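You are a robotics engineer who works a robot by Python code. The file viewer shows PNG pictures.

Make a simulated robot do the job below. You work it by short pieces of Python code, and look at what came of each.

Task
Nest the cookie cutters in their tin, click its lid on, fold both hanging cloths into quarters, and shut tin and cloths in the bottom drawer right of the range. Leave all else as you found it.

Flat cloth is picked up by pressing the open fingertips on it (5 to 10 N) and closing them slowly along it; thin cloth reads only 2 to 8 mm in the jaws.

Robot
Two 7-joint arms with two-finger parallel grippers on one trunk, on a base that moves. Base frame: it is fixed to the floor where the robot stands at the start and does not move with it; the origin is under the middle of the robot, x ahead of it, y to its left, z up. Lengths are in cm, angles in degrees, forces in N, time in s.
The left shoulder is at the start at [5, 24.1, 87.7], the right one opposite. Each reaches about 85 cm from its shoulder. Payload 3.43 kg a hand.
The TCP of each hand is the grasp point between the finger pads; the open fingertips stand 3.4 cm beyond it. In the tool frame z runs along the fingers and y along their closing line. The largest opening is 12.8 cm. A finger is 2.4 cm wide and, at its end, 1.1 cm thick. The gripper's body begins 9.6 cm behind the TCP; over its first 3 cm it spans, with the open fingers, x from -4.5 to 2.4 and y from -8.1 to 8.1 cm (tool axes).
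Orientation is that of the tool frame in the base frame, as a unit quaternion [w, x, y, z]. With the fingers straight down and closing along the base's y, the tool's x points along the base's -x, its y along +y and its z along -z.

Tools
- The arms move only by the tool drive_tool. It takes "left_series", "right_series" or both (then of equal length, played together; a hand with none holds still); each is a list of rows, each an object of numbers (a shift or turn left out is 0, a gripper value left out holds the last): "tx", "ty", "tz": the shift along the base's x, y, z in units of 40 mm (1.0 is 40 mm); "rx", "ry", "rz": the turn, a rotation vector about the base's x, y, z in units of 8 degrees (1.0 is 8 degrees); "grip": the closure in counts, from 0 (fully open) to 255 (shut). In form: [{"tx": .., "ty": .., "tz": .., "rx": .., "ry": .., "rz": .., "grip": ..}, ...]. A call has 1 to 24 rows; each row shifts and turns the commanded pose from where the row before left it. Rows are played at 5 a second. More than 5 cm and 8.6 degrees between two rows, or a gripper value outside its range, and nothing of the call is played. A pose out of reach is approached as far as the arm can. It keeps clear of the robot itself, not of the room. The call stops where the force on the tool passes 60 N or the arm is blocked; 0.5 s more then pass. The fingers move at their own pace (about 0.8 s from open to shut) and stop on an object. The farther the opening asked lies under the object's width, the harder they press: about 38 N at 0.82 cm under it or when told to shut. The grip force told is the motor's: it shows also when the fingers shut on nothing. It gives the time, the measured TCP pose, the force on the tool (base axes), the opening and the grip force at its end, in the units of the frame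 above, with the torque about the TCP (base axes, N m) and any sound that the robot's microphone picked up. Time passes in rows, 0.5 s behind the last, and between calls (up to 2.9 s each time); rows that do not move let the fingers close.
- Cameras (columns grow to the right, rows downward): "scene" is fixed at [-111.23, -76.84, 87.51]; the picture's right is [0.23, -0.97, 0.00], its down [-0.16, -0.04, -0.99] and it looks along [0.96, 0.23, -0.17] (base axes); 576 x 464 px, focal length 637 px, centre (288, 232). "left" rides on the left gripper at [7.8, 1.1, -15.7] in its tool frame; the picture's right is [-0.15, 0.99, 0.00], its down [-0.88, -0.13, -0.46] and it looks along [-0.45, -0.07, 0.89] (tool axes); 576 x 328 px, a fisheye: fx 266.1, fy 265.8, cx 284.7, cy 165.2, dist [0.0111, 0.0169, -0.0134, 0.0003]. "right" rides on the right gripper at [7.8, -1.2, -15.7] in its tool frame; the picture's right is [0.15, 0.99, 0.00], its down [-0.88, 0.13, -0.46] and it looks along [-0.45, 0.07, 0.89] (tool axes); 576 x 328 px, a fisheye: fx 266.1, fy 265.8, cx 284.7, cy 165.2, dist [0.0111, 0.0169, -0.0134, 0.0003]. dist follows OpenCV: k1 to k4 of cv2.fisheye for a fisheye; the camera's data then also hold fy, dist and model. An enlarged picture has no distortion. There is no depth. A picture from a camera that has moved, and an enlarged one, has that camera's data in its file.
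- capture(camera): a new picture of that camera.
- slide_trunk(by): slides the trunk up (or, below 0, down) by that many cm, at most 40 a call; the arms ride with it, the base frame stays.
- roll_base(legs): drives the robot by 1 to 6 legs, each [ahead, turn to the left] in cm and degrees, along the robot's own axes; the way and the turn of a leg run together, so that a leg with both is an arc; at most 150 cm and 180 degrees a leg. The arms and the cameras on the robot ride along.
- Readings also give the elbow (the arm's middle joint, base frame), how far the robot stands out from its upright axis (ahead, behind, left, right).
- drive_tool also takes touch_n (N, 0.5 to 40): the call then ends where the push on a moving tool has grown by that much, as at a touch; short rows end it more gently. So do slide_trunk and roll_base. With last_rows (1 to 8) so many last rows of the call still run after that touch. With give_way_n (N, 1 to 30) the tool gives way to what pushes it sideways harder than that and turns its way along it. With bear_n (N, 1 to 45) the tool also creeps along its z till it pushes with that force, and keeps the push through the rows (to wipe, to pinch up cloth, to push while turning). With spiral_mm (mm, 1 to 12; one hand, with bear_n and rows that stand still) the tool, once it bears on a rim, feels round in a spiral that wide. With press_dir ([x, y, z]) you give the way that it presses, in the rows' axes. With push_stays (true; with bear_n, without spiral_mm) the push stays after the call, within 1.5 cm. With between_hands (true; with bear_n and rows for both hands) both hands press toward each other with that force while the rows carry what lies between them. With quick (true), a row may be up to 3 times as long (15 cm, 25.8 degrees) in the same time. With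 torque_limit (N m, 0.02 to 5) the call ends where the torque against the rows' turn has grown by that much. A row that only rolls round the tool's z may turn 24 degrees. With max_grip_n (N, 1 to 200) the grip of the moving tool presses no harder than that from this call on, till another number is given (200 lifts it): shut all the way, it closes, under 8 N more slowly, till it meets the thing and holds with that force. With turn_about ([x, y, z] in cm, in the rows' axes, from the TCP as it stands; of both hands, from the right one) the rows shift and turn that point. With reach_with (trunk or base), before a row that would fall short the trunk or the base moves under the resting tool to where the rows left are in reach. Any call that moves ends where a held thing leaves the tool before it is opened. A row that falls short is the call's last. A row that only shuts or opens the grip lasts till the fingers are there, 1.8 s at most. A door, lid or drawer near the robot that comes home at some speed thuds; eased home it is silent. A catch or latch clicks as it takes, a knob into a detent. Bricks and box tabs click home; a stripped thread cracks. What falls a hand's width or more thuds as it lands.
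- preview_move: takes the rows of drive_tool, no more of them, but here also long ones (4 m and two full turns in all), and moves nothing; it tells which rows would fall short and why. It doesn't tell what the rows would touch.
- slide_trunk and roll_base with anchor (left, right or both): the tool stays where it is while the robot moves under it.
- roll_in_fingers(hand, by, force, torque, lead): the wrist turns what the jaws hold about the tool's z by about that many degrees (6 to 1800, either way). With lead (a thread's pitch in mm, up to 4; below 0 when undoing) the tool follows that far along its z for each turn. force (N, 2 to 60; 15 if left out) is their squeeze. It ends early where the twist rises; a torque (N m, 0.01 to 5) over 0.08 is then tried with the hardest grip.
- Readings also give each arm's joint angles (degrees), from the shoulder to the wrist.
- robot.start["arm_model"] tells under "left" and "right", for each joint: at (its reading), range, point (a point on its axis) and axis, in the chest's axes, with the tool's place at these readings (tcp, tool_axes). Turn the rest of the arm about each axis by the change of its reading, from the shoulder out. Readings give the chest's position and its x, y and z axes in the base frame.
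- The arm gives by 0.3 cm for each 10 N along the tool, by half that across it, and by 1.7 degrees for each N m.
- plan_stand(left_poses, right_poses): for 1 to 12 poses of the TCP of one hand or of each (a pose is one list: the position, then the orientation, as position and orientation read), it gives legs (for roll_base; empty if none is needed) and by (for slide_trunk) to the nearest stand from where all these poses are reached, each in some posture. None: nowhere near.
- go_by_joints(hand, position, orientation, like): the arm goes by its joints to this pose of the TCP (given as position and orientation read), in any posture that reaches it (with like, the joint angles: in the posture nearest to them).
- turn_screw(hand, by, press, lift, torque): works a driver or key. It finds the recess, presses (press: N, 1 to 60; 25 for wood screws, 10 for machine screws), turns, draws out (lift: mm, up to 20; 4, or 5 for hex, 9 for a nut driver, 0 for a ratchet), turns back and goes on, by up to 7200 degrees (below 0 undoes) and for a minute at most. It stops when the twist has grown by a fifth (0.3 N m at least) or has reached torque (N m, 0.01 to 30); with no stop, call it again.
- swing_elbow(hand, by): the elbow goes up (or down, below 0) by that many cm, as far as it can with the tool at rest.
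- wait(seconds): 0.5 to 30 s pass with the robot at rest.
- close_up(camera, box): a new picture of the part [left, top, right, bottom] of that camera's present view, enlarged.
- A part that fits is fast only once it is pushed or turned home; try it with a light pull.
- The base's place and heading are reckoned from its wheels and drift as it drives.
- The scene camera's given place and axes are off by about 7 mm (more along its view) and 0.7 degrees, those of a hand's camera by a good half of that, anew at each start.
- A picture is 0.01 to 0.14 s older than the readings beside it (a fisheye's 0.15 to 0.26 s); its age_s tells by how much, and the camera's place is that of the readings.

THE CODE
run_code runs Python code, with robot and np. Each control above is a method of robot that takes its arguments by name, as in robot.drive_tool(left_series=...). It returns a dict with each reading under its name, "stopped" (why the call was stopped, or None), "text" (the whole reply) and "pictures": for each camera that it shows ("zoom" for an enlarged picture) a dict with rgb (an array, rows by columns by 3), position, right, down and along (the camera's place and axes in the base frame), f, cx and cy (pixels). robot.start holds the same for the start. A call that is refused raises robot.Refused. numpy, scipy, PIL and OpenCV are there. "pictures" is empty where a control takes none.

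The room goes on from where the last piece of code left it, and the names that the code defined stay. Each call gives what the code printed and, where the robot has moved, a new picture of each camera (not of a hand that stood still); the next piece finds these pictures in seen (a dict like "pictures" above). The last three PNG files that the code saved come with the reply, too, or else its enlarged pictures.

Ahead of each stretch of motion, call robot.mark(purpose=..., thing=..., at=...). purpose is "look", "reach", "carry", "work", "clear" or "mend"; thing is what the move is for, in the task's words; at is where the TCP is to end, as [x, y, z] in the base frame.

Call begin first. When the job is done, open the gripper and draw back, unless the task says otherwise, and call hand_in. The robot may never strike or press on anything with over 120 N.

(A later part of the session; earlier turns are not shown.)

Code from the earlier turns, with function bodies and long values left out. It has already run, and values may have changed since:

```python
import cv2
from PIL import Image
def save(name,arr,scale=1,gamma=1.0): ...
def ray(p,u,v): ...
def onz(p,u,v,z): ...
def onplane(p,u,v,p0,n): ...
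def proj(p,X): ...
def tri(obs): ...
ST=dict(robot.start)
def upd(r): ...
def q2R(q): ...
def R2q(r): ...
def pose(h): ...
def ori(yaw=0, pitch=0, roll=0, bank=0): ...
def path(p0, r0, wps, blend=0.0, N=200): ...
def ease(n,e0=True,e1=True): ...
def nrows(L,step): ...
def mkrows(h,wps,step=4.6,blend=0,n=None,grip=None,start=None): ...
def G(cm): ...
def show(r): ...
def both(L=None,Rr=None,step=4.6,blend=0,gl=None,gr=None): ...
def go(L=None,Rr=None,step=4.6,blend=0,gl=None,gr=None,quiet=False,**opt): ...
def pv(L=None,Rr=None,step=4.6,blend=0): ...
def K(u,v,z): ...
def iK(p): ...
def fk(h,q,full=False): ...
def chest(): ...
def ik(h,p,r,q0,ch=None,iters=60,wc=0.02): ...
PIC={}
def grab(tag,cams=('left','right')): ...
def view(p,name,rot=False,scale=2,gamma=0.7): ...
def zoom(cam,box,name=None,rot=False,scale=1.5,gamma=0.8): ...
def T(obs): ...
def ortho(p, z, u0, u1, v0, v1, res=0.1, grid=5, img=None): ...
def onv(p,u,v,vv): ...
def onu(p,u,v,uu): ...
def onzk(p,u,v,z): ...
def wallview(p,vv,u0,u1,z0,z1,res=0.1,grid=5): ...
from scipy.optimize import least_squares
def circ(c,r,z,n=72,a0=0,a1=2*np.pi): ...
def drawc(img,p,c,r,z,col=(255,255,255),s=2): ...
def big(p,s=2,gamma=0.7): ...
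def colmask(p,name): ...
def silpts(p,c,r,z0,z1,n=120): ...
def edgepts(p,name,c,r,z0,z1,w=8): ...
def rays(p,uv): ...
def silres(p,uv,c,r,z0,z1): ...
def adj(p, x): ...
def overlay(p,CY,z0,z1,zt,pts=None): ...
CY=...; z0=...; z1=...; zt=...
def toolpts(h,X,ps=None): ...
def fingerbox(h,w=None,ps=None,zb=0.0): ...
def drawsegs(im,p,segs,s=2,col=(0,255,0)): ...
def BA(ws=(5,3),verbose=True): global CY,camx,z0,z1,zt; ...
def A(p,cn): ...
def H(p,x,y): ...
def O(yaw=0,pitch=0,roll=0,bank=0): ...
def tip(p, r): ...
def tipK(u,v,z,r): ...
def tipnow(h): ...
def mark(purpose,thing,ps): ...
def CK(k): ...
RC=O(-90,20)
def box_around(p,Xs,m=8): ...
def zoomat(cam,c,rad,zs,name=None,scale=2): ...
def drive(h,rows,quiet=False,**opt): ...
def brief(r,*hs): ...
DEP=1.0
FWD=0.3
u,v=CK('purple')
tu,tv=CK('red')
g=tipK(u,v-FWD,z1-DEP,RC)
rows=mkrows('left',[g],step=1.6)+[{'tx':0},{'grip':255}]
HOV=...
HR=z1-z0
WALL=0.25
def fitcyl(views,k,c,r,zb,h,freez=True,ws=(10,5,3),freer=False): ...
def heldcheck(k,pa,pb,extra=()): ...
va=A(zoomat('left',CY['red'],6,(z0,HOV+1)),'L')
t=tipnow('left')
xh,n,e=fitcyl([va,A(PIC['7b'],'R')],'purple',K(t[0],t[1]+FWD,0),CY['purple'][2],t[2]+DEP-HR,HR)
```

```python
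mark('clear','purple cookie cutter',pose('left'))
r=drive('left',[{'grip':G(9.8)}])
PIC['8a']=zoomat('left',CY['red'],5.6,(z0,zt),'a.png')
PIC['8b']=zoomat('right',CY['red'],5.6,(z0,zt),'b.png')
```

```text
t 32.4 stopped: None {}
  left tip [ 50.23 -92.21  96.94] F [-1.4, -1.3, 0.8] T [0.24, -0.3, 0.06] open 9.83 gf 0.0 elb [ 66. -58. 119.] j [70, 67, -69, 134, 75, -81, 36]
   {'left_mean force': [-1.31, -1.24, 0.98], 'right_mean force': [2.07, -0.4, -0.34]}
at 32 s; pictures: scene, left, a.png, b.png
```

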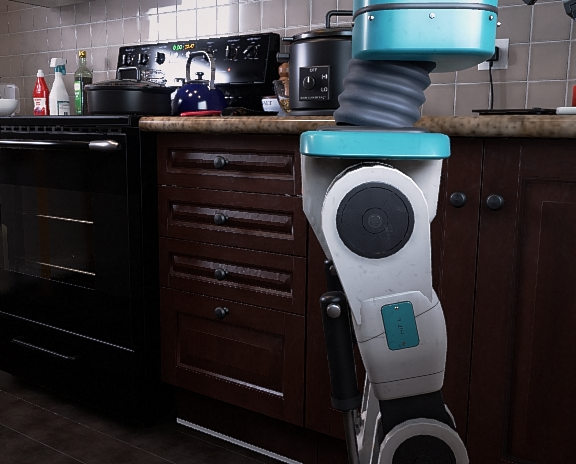

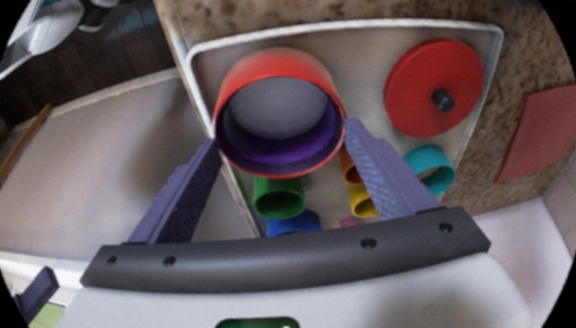

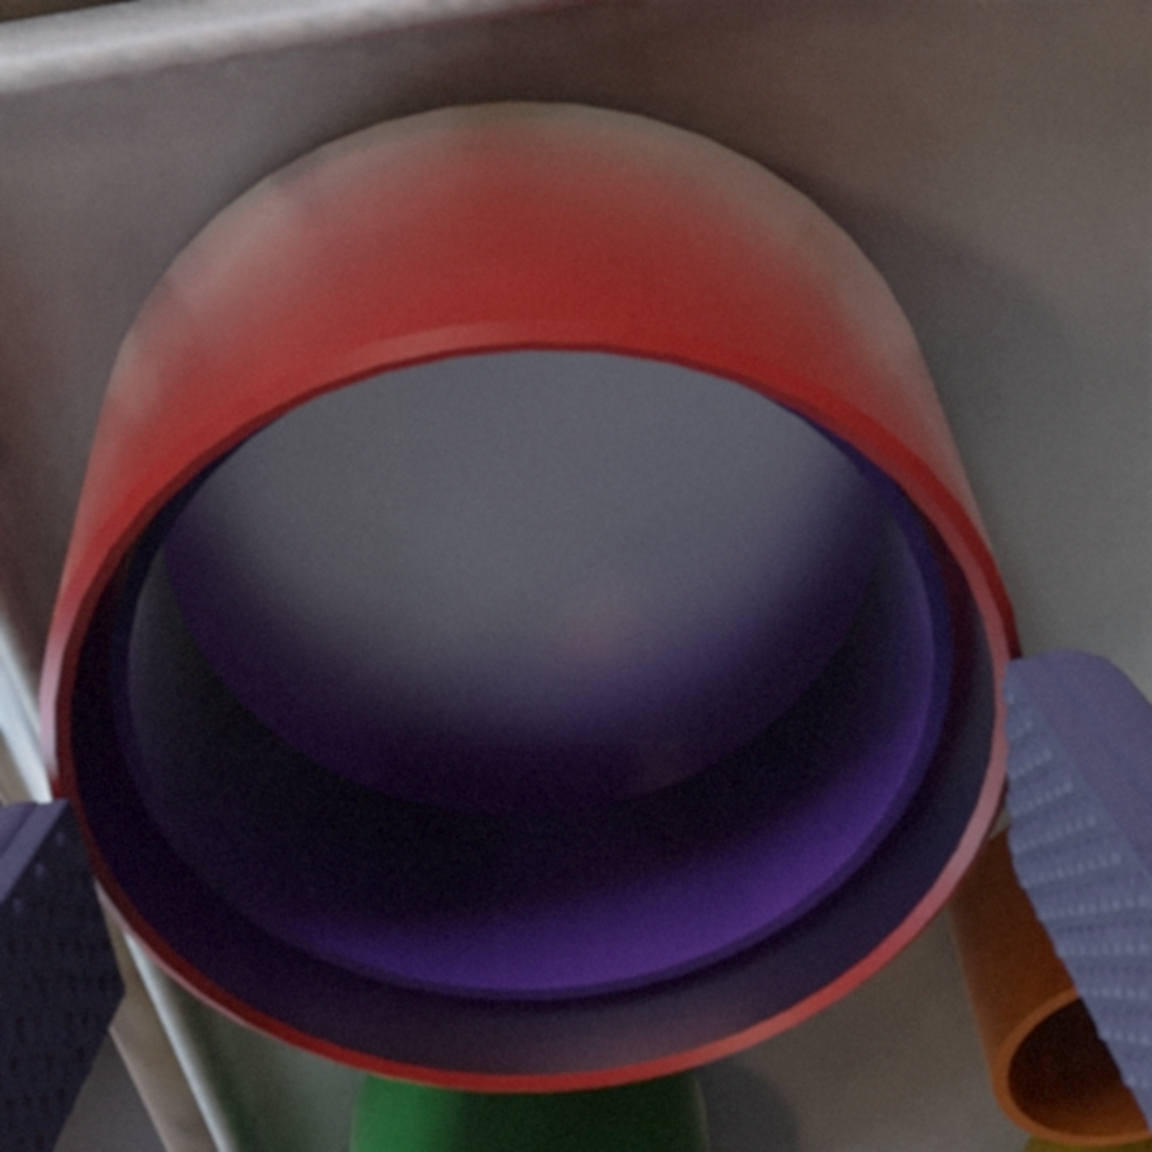

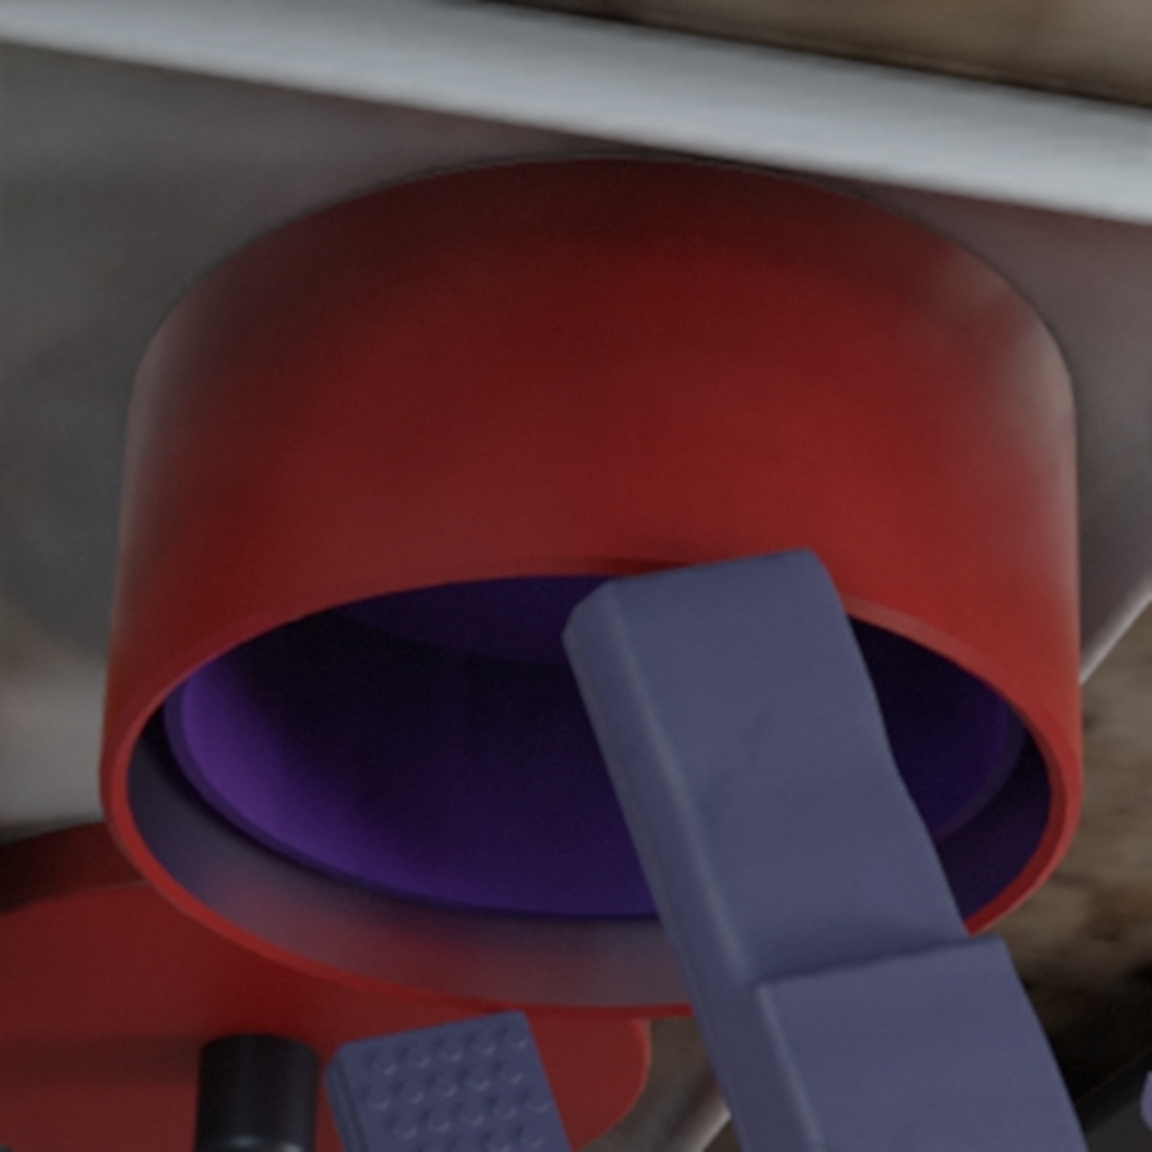

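```python
def fitring(obs,c,r,z,freez=True,freer=True):
    # obs: list of (picture, Nx2 pixel array in 2x picture)
    def res(x):
        out=[]
        for p,uv in obs:
            o,d=rays(p,np.array(uv,float)/2-0.25); X=o+d*((x[2]-o[2])/d[:,2])[:,None]
            out.append(np.linalg.norm(X[:,:2]-x[:2],axis=1)-x[3])
        out.append([(x[2]-z)*(0.05 if freez else 100),(x[3]-r)*(0.3 if freer else 100)])
        return np.concatenate(out)
    s=least_squares(res,[c[0],c[1],z,r],loss='soft_l1',f_scale=0.03); x=s.x
    print(iK(x[:3]),'d',round(2*x[3],2),'res',s.fun.round(2)); return x
va,vb=A(PIC['8a'],'L'),A(PIC['8b'],'R')
pa=[(130,690),(320,940),(540,986),(700,958),(860,843),(932,680),(917,560),(865,480),(175,520)]
pb=[(183,715),(215,775),(300,838),(450,888),(620,905),(1003,720)]
fitring([(va,pa),(vb,pb)],CY['red'],4.38,95.2); fitring([(va,pa)],CY['red'],4.38,95.2);fitring([(va,pa)],CY['red'],4.38,95.2,False)
ta=[(540,350),(69,720),(540,1074),(300,402),(780,398),(960,555),(130,540),(200,983),(900,938)]
tb=[(128,775),(200,662),(340,604),(520,576),(930,640),(1050,790),(1010,890),(200,895),(400,975),(600,1003)]
fitring([(va,ta),(vb,tb)],CY['red'],4.93,96.35); fitring([(va,ta)],CY['red'],4.93,96.35); fitring([(va,ta)],CY['red'],4.93,96.35,False)
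def topview(p,c,z,half=5.6,res=0.01,gamma=0.5,circles=()):
    cu,cv=iK([c[0],c[1],0])[:2]
    us=np.arange(cu+half,cu-half,-res);vs=np.arange(cv+half,cv-half,-res)
    U,V=np.meshgrid(us,vs,indexing='ij'); X=np.moveaxis(K(U,V,np.full_like(U,z)),0,-1)
    uv=proj(p,X).astype(np.float32); o=cv2.remap(cv2.GaussianBlur(p['rgb'],(0,0),0.8),uv[...,0],uv[...,1],cv2.INTER_CUBIC); o=(255*(o/255.)**gamma).astype(np.uint8)
    for cc,rr in circles:
        ku,kv=iK([cc[0],cc[1],0])[:2]
        for a in np.linspace(0,2*np.pi,48,endpoint=False): cv2.circle(o,(int((cv+half-kv-rr*np.cos(a))/res),int((cu+half-ku-rr*np.sin(a))/res)),2,(255,255,255),-1)
    return o
Image.fromarray(topview(va,CY['red'],95.15,circles=[(K(50.23,-91.88,0),4.38)])).save('a.png')
```

```text
[ 50.22 -91.9   95.23] d 8.94 res [ 0.01 -0.02  0.03  0.12  0.04  0.02  0.03 -0.02  0.02 -0.04 -0.05 -0.05 -0.03  0.04 -0.07  0.    0.03]
[ 50.26 -91.67  95.55] d 8.8 res [ 0.01 -0.04 -0.01  0.08  0.   -0.01  0.01 -0.03  0.02  0.02  0.01]
[ 50.23 -91.94  95.2 ] d 8.99 res [ 0.01 -0.04 -0.01  0.08  0.   -0.    0.01 -0.03  0.02  0.    0.03]
[ 50.2  -91.89  96.34] d 9.88 res [ 0.    0.02  0.03  0.03  0.03  0.06  0.02  0.15  0.19  0.    0.   -0.1  -0.14 -0.01 -0.11 -0.02 -0.01 -0.17 -0.06 -0.    0.  ]
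[ 50.24 -91.72  96.62] d 9.87 res [-0.01 -0.03 -0.12  0.02 -0.   -0.01  0.    0.04  0.04  0.01  0.  ]
[ 50.22 -91.95  96.35] d 10.04 res [-0.01 -0.02 -0.12  0.02 -0.   -0.01  0.01  0.05  0.05  0.    0.03]
at 32 s; pictures: a.png
```

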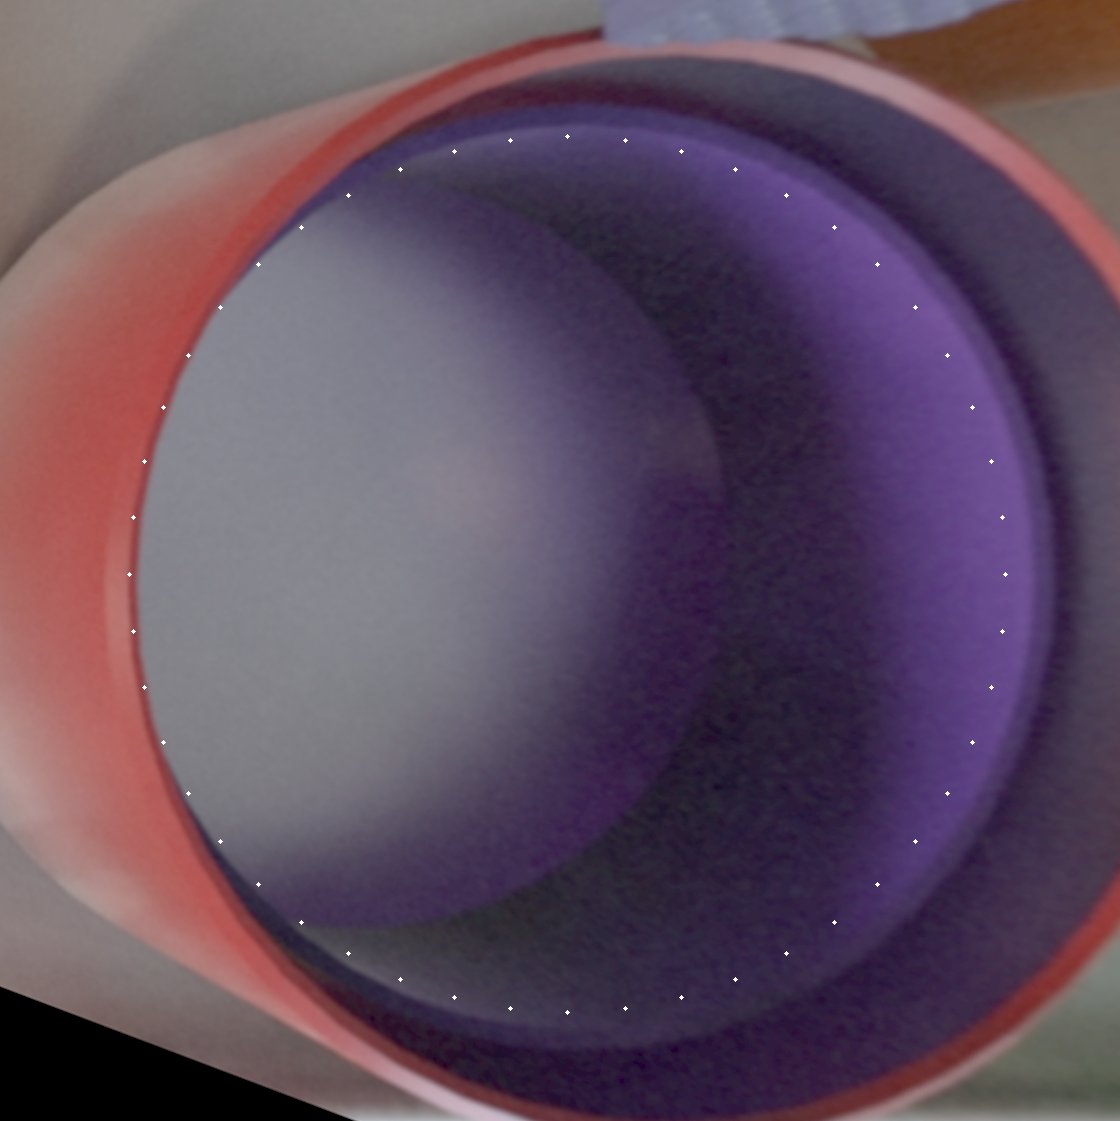

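```python
def fetch(k,d,target,zrel,yaw=-90,margin=1.6,zsafe=None):
    rc=O(yaw,20); f=np.array([np.cos(np.radians(yaw)),np.sin(np.radians(yaw))])*FWD
    u,v=CK(k)+f; t=tipnow('left'); zs=zsafe or zt+2.2
    g=tipK(u,v,z1-DEP,rc)
    mark('reach',k+' cookie cutter',g)
    w=[tipK(t[0],t[1],max(zs+0.8,t[2]+1.5),RC),tipK(u,v,zs+0.3,rc),tipK(u,v,z1+0.6,rc)]
    rows=mkrows('left',w,step=3.6,blend=2.0)
    rows[1]['grip']=G(d+margin)
    rows+=mkrows('left',[g],step=1.0,start=w[-1])+[{'tx':0},{'grip':255}]
    r=drive('left',rows,max_grip_n=15)
    if r['stopped'] or abs(ST['left_opening']-d)>0.35: print('CHECK'); return False
    tu,tv=target[0],target[1]-FWD-0.03
    HOV=zt+1.0+HR-DEP
    e=tipK(tu,tv,zrel,RC); mark('carry',k+' cookie cutter',e)
    w=[tipK(u,v,HOV+0.8,rc),tipK(tu,tv,HOV+0.8,RC),tipK(tu,tv,98.3,RC)]
    rows=mkrows('left',w,step=3.4,blend=2.0)
    rows+=[{'tx':0}]+mkrows('left',[e],step=0.9,start=w[-1])
    r=drive('left',rows)
    pa=zoomat('left',CY['red'],5.6,(z0,zt+1.5),'a.png',1.5); pb=zoomat('right',CY['red'],5.6,(z0,zt+1.5),'b.png',1.5)
    t=tipnow('left')
    xh,n,e=fitcyl([A(pa,'L'),A(pb,'R')],k,K(t[0],t[1]+FWD,0),d/2+0.03,t[2]+DEP-HR,HR); print('held',iK(xh[:3]),'pred z',round(t[2]+DEP-HR,2),n,e)
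    return True
fetch('blue',8.1,(50.25,-91.9),zt+0.6)
```

```text
t 36.8 stopped: None {}
  left tip [  49.19 -113.91   93.93] F [-0.1, -2.0, -0.7] T [0.26, 0.03, -0.03] open 8.1 gf 14.9 elb [ 60. -77. 116.] j [75, 29, -74, 88, 68, -79, 26]
   {'left_mean force': [-0.14, -1.98, -0.93], 'right_mean force': [2.46, -0.8, 0.07]}
t 40.0 stopped: None {}
  left tip [ 50.28 -92.19  96.95] F [0.3, -1.7, -0.9] T [0.22, -0.11, 0.16] open 8.1 gf 14.1 elb [ 66. -58. 118.] j [69, 67, -67, 134, 75, -82, 36]
held [ 50.27 -91.85  94.58] pred z 94.48 [60, 49] 0.7
at 40 s; pictures: scene, left, a.png, b.png
```

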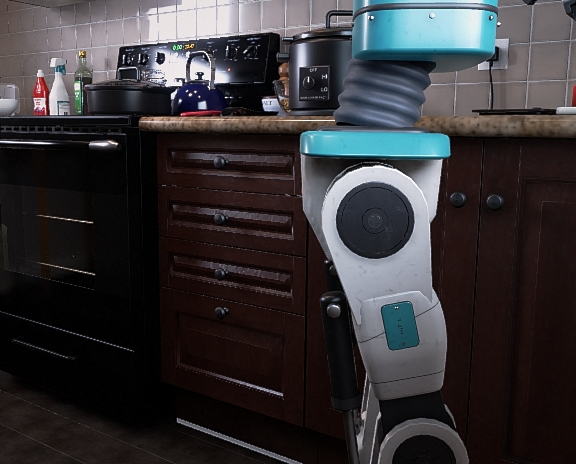

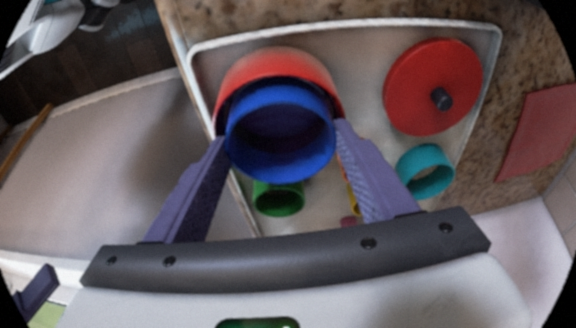

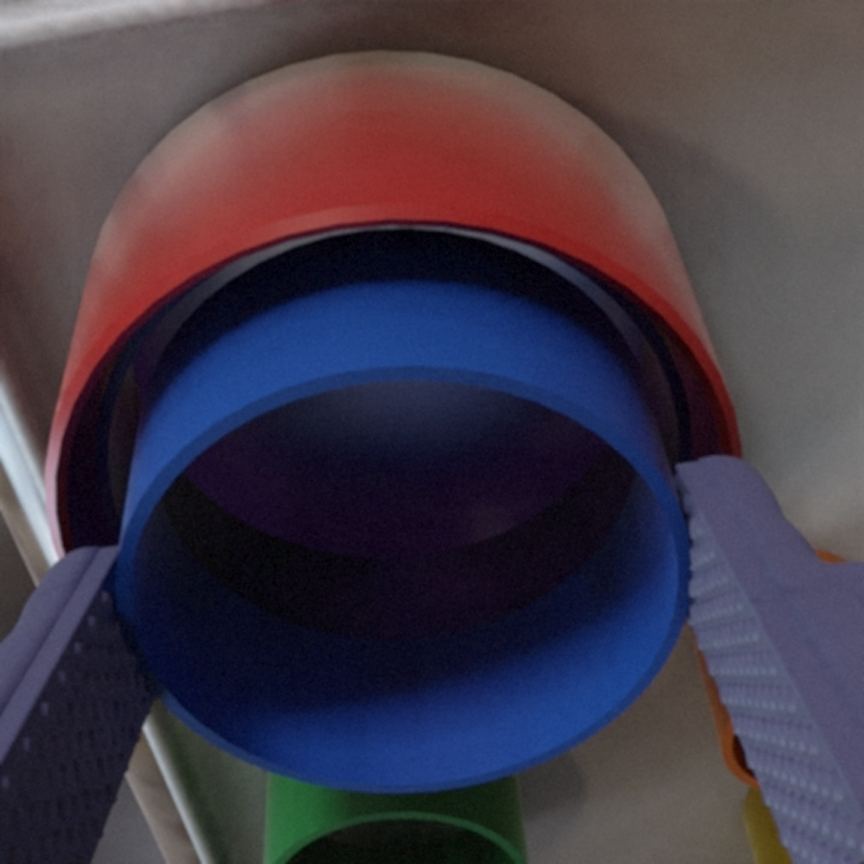

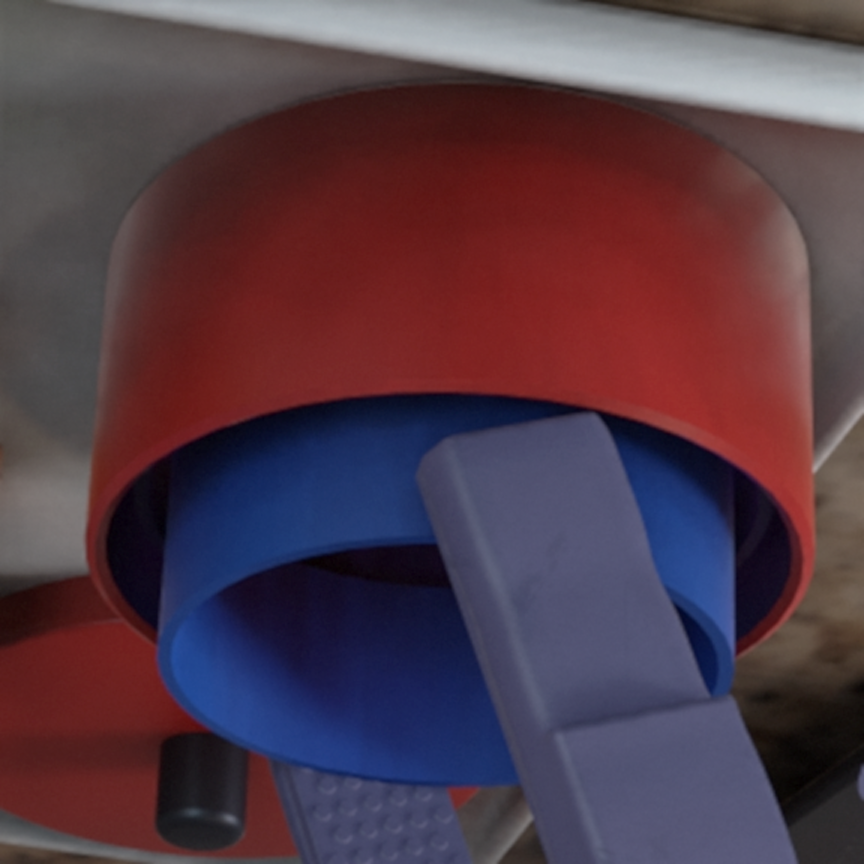

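```python
def release(k,d,c,extra=0.6):
    mark('clear',k+' cookie cutter',pose('left'))
    r=drive('left',[{'grip':G(d+extra)}])
    pa=zoomat('left',CY['red'],5.6,(z0,zt))
    Image.fromarray(topview(A(pa,'L'),K(50.22,-91.9,0),95.25,circles=[(K(c[0],c[1],0),d/2-0.15)])).save('a.png')
    return pa
pa=release('blue',8.1,(50.25,-91.88))
```

```text
t 40.8 stopped: None {}
  left tip [ 50.28 -92.19  96.94] F [0.2, -1.7, -0.7] T [0.21, -0.13, 0.15] open 8.71 gf 0.0 elb [ 66. -58. 118.] j [69, 67, -67, 134, 75, -82, 36]
   {'left_mean force': [0.26, -1.74, -0.86], 'right_mean force': [2.35, -1.11, 0.4]}
at 41 s; pictures: scene, left, a.png
```

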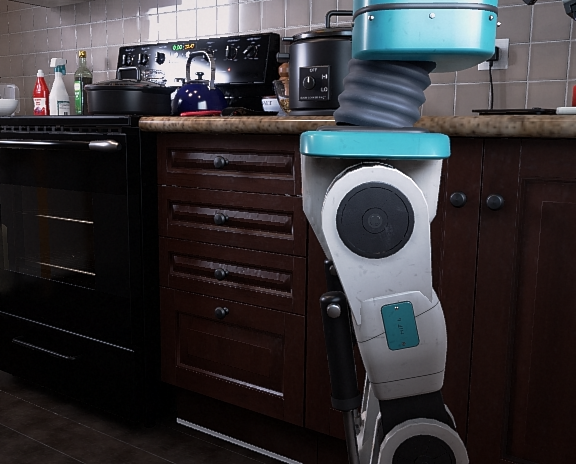

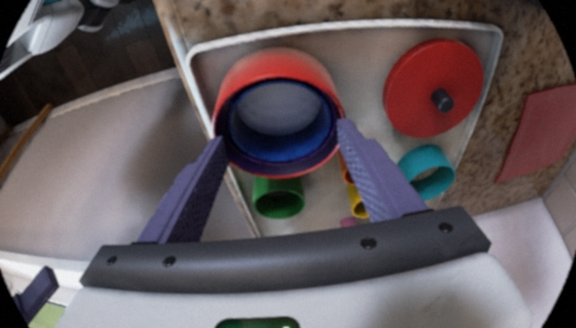

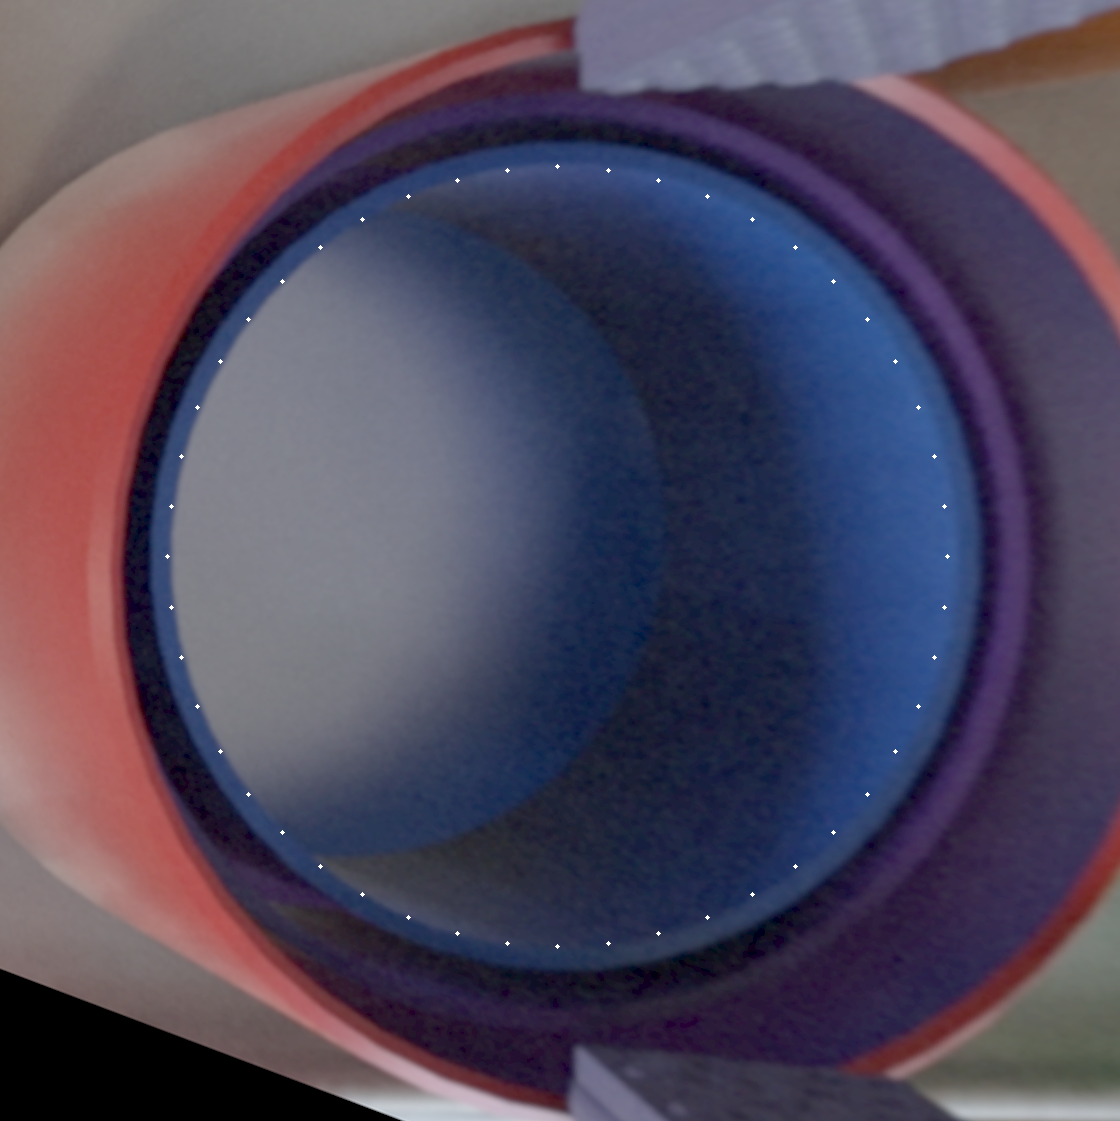

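```python
fetch('teal',7.0,(50.25,-91.92),zt+0.55,yaw=-102,margin=1.4)
```

```text
t 44.7 stopped: None {}
  left tip [  66.82 -104.21   93.97] F [-0.1, -1.3, -0.2] T [0.2, -0.22, 0.08] open 6.91 gf 14.8 elb [ 65. -65. 117.] j [71, 52, -67, 82, 82, -77, -15]
   {'left_mean force': [0.04, -1.36, -0.26], 'right_mean force': [0.81, -1.5, -0.48]}
t 48.0 stopped: None {}
  left tip [ 50.2  -92.2   96.94] F [-0.9, -0.4, -0.3] T [-0.01, -0.35, 0.51] open 6.91 gf 14.7 elb [ 66. -58. 119.] j [69, 67, -68, 134, 74, -81, 35]
held [ 50.18 -91.88  94.49] pred z 94.47 [59, 47] 0.57
at 48 s; pictures: scene, left, a.png, b.png
```

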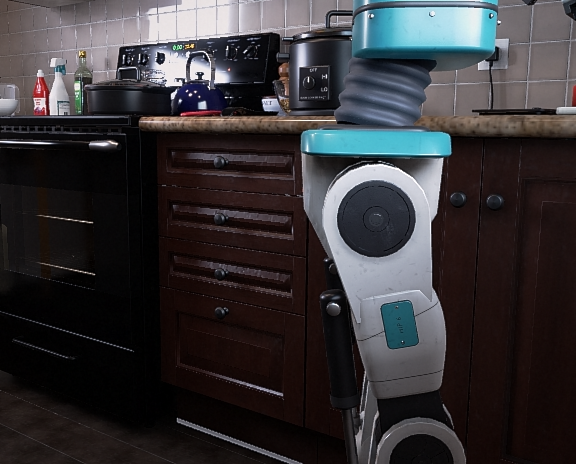

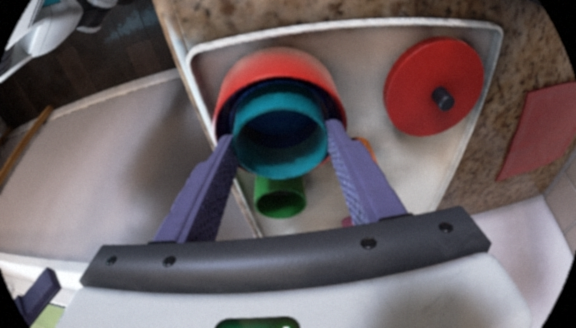

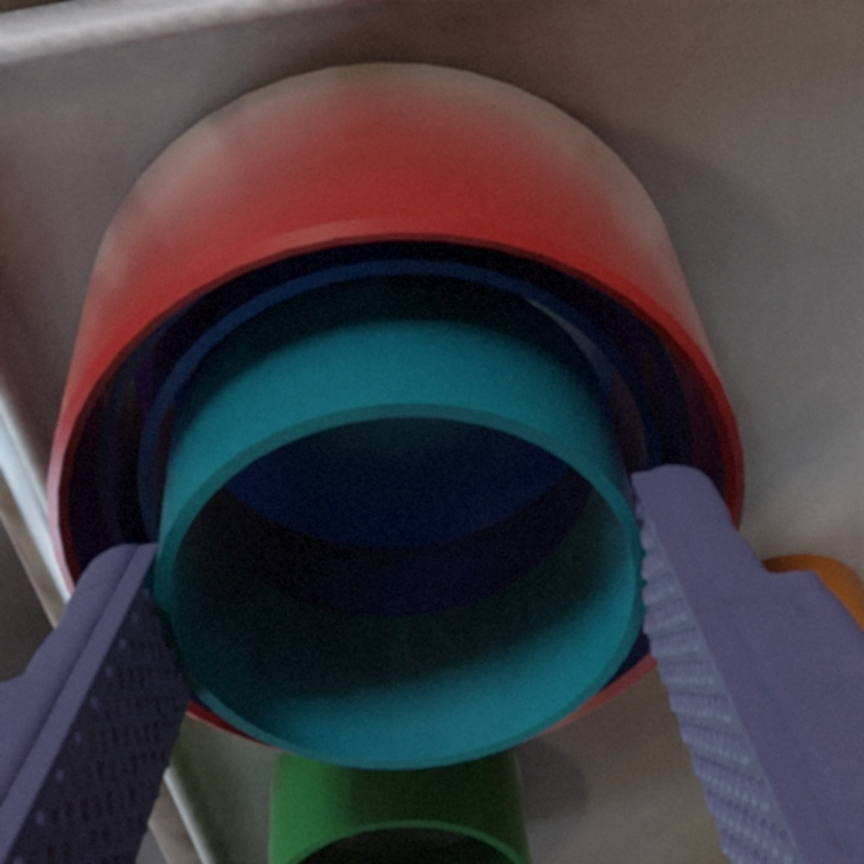

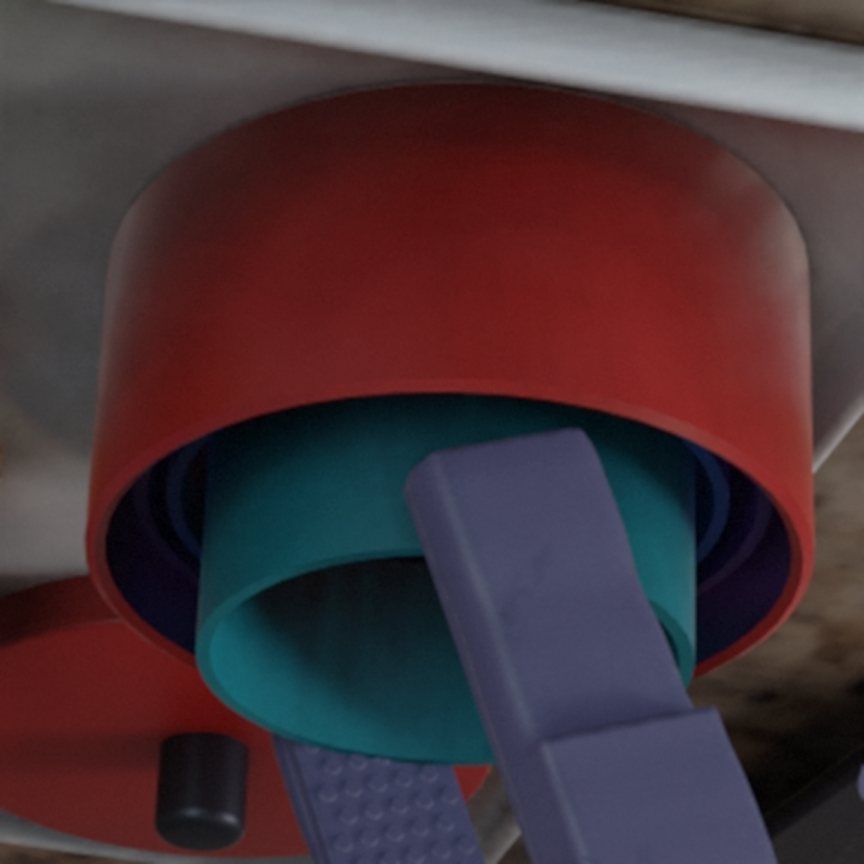

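```python
pa=release('teal',6.95,(50.2,-91.92))
```

```text
t 48.7 stopped: None {}
  left tip [ 50.23 -92.2   96.94] F [-0.7, -0.9, 0.4] T [0.06, -0.33, 0.48] open 7.52 gf 0.1 elb [ 66. -58. 119.] j [69, 67, -68, 135, 74, -81, 36]
   {'left_mean force': [-0.8, -0.8, 0.2], 'right_mean force': [1.81, -1.11, -0.8]}
at 49 s; pictures: scene, left, a.png
```

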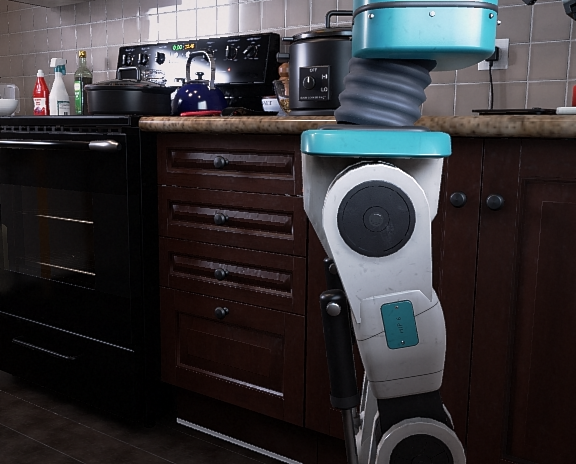

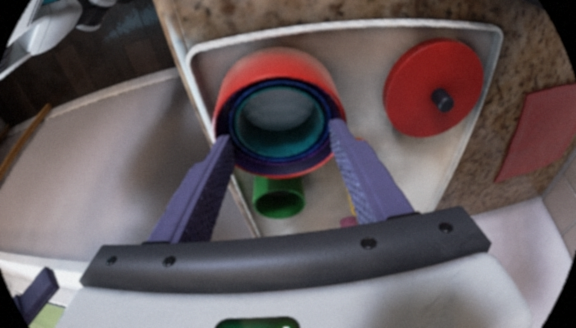

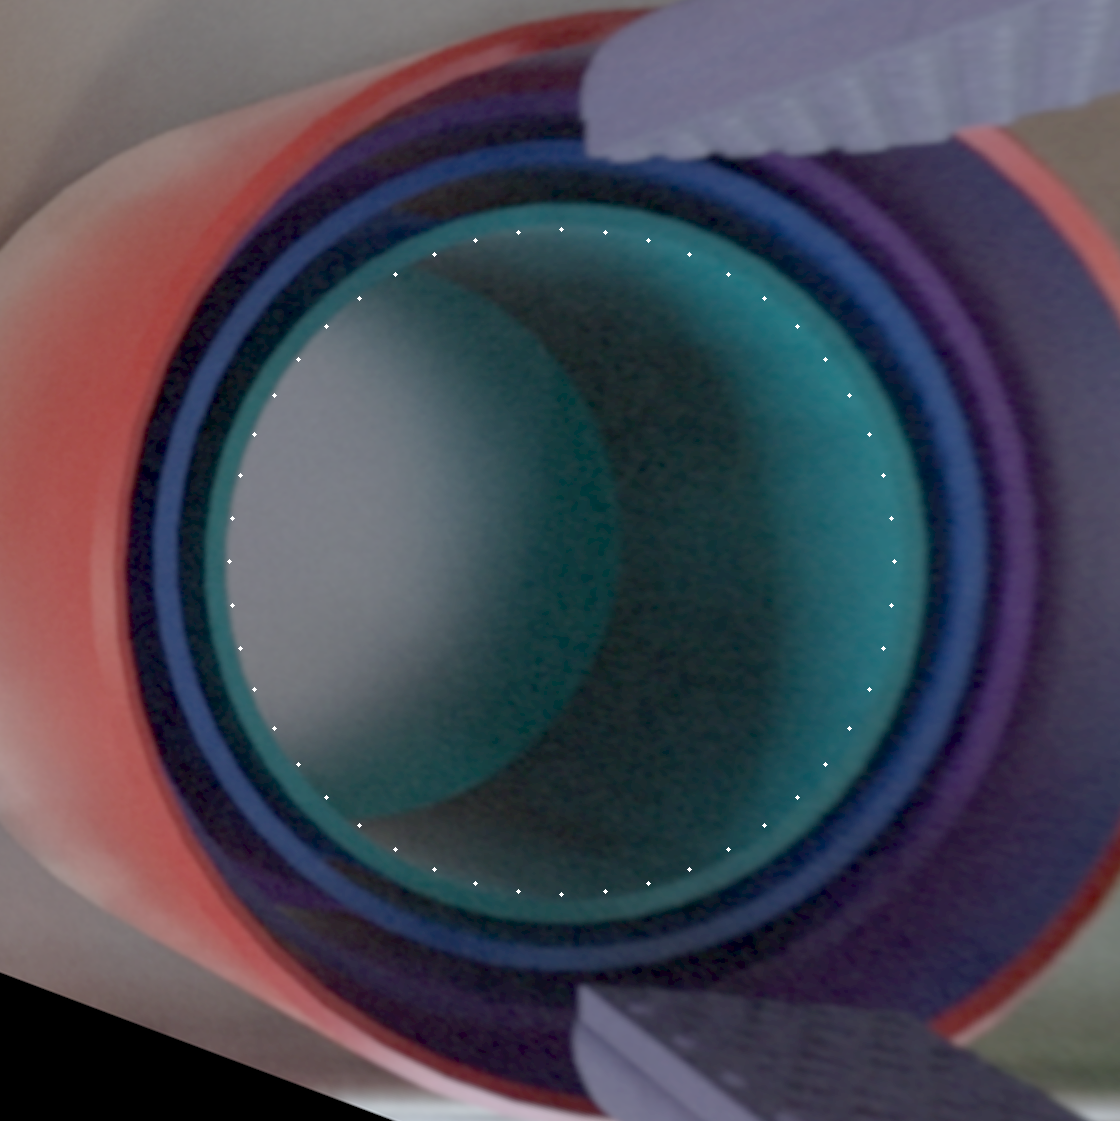

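```python
fetch('green',5.85,(50.22,-91.93),95.95)
```

```text
t 52.2 stopped: None {}
  left tip [  48.57 -103.77   93.89] F [-0.5, -2.5, -0.1] T [0.33, -0.25, 0.15] open 5.94 gf 13.4 elb [ 64. -69. 116.] j [70, 45, -73, 113, 67, -81, 35]
   {'left_mean force': [-0.5, -2.13, -0.07], 'right_mean force': [1.44, -1.56, -0.27]}
t 55.0 stopped: None {}
  left tip [ 50.2  -92.25  96.  ] F [-1.3, -2.3, 1.0] T [0.6, -0.43, 0.12] open 5.9 gf 13.3 elb [ 66. -58. 118.] j [68, 67, -69, 134, 73, -80, 36]
held [ 50.2  -91.95  93.73] pred z 93.53 [53, 29] 0.61
at 55 s; pictures: scene, left, a.png, b.png
```

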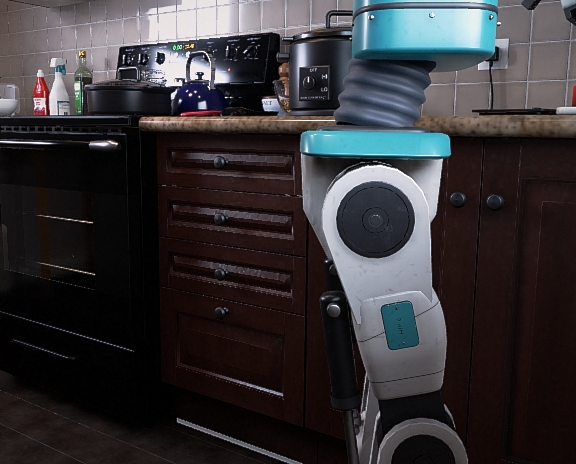

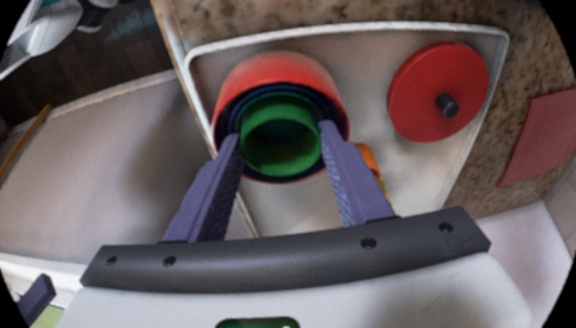

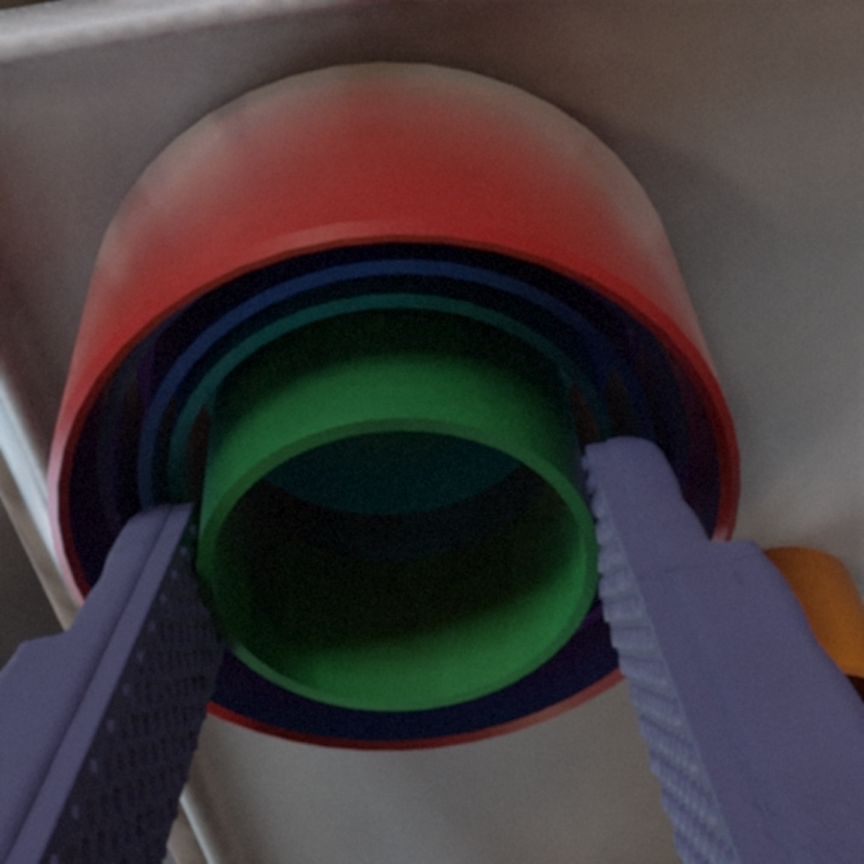

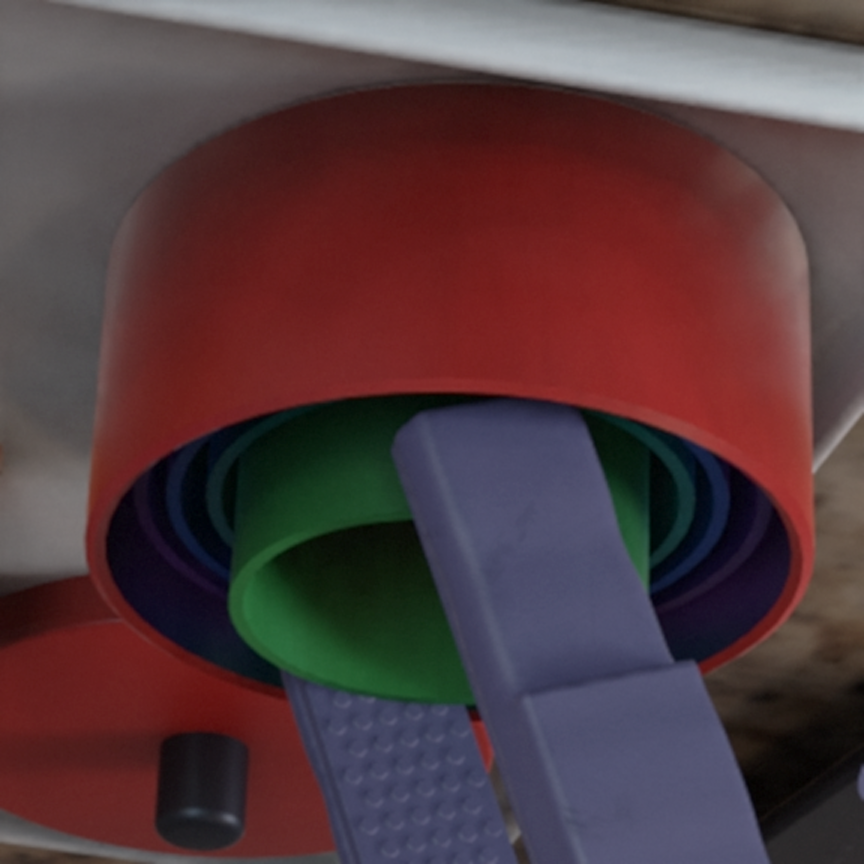

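```python
pa=release('green',5.9,(50.2,-91.95),0.5)
```

```text
t 55.8 stopped: None {}
  left tip [ 50.18 -92.24  95.99] F [-1.3, -2.2, 1.1] T [0.6, -0.43, 0.11] open 6.41 gf 0.0 elb [ 66. -58. 118.] j [68, 67, -69, 134, 73, -80, 36]
   {'left_mean force': [-1.3, -2.23, 1.01], 'right_mean force': [1.86, -1.13, -2.71]}
at 56 s; pictures: scene, left, a.png
```

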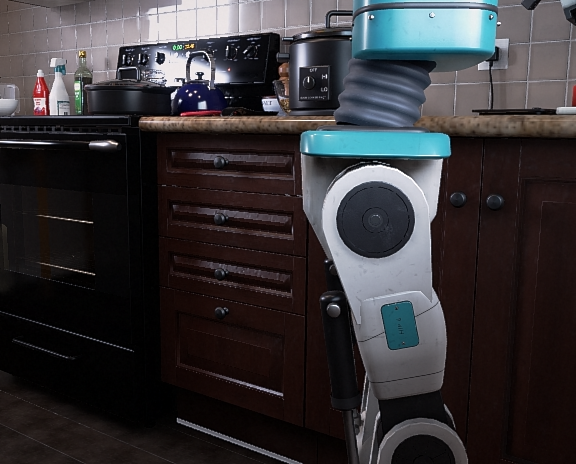

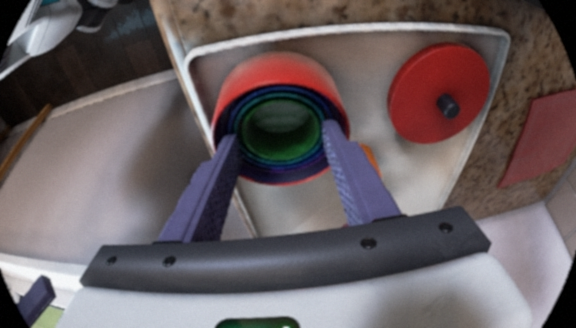

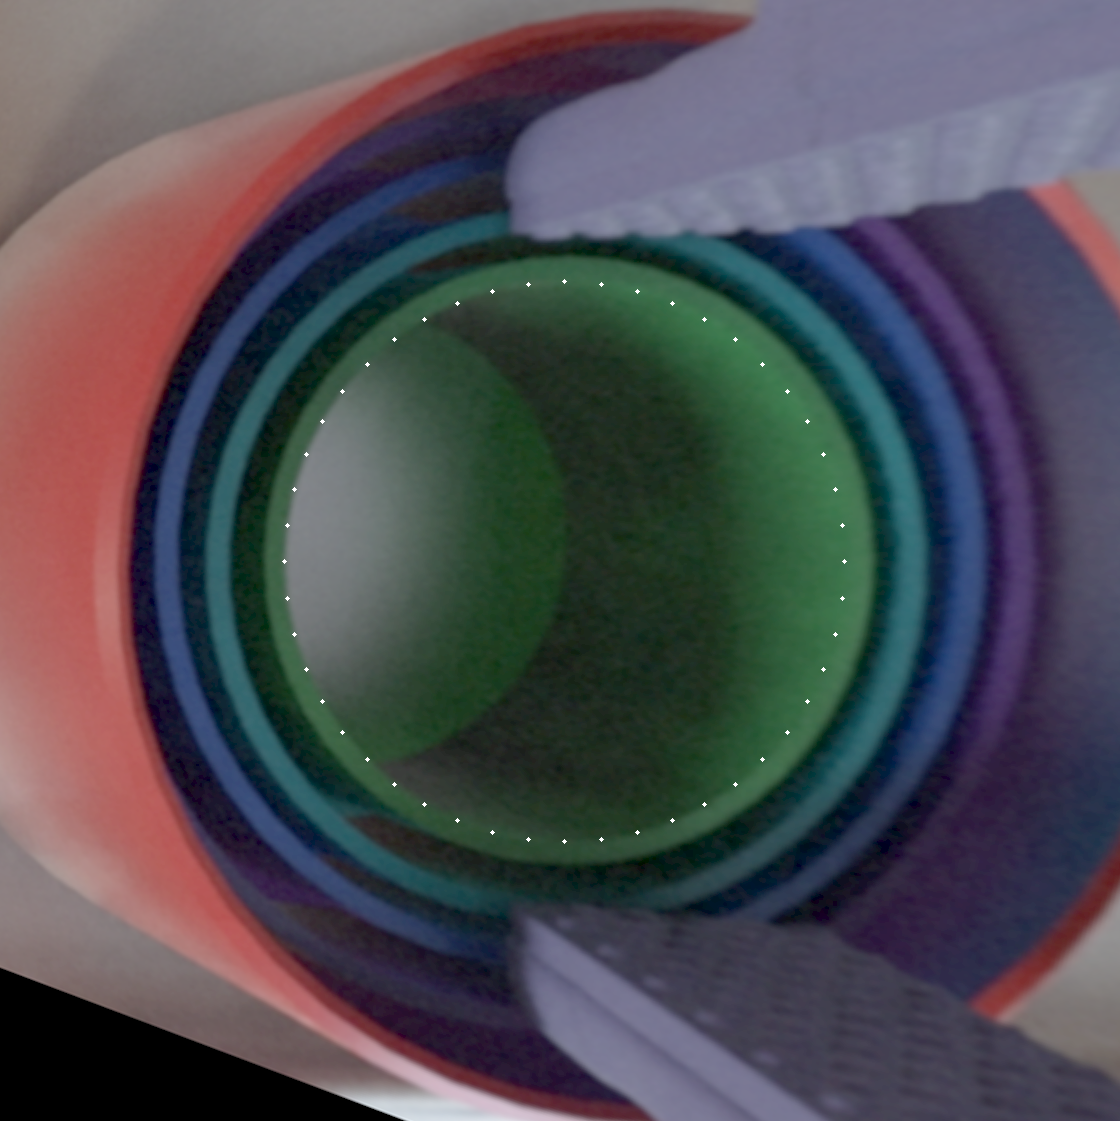

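```python
fetch('yellow',4.85,(50.23,-91.94),95.95)
```

```text
t 59.9 stopped: None {}
  left tip [  59.41 -106.9    93.97] F [-0.3, -1.5, -0.4] T [0.09, -0.22, 0.06] open 4.79 gf 12.7 elb [ 65. -68. 116.] j [71, 47, -70, 94, 73, -77, 14]
   {'left_mean force': [-0.1, -1.54, 0.08], 'right_mean force': [1.88, -1.09, -2.73]}
t 63.1 stopped: None {}
  left tip [ 50.21 -92.25  96.01] F [0.3, -2.0, -0.3] T [0.29, -0.07, 0.12] open 4.79 gf 13.2 elb [ 66. -58. 118.] j [69, 67, -70, 134, 73, -80, 36]
held [ 50.19 -91.91  93.57] pred z 93.54 [59, 44] 0.45
at 63 s; pictures: scene, left, a.png, b.png
```

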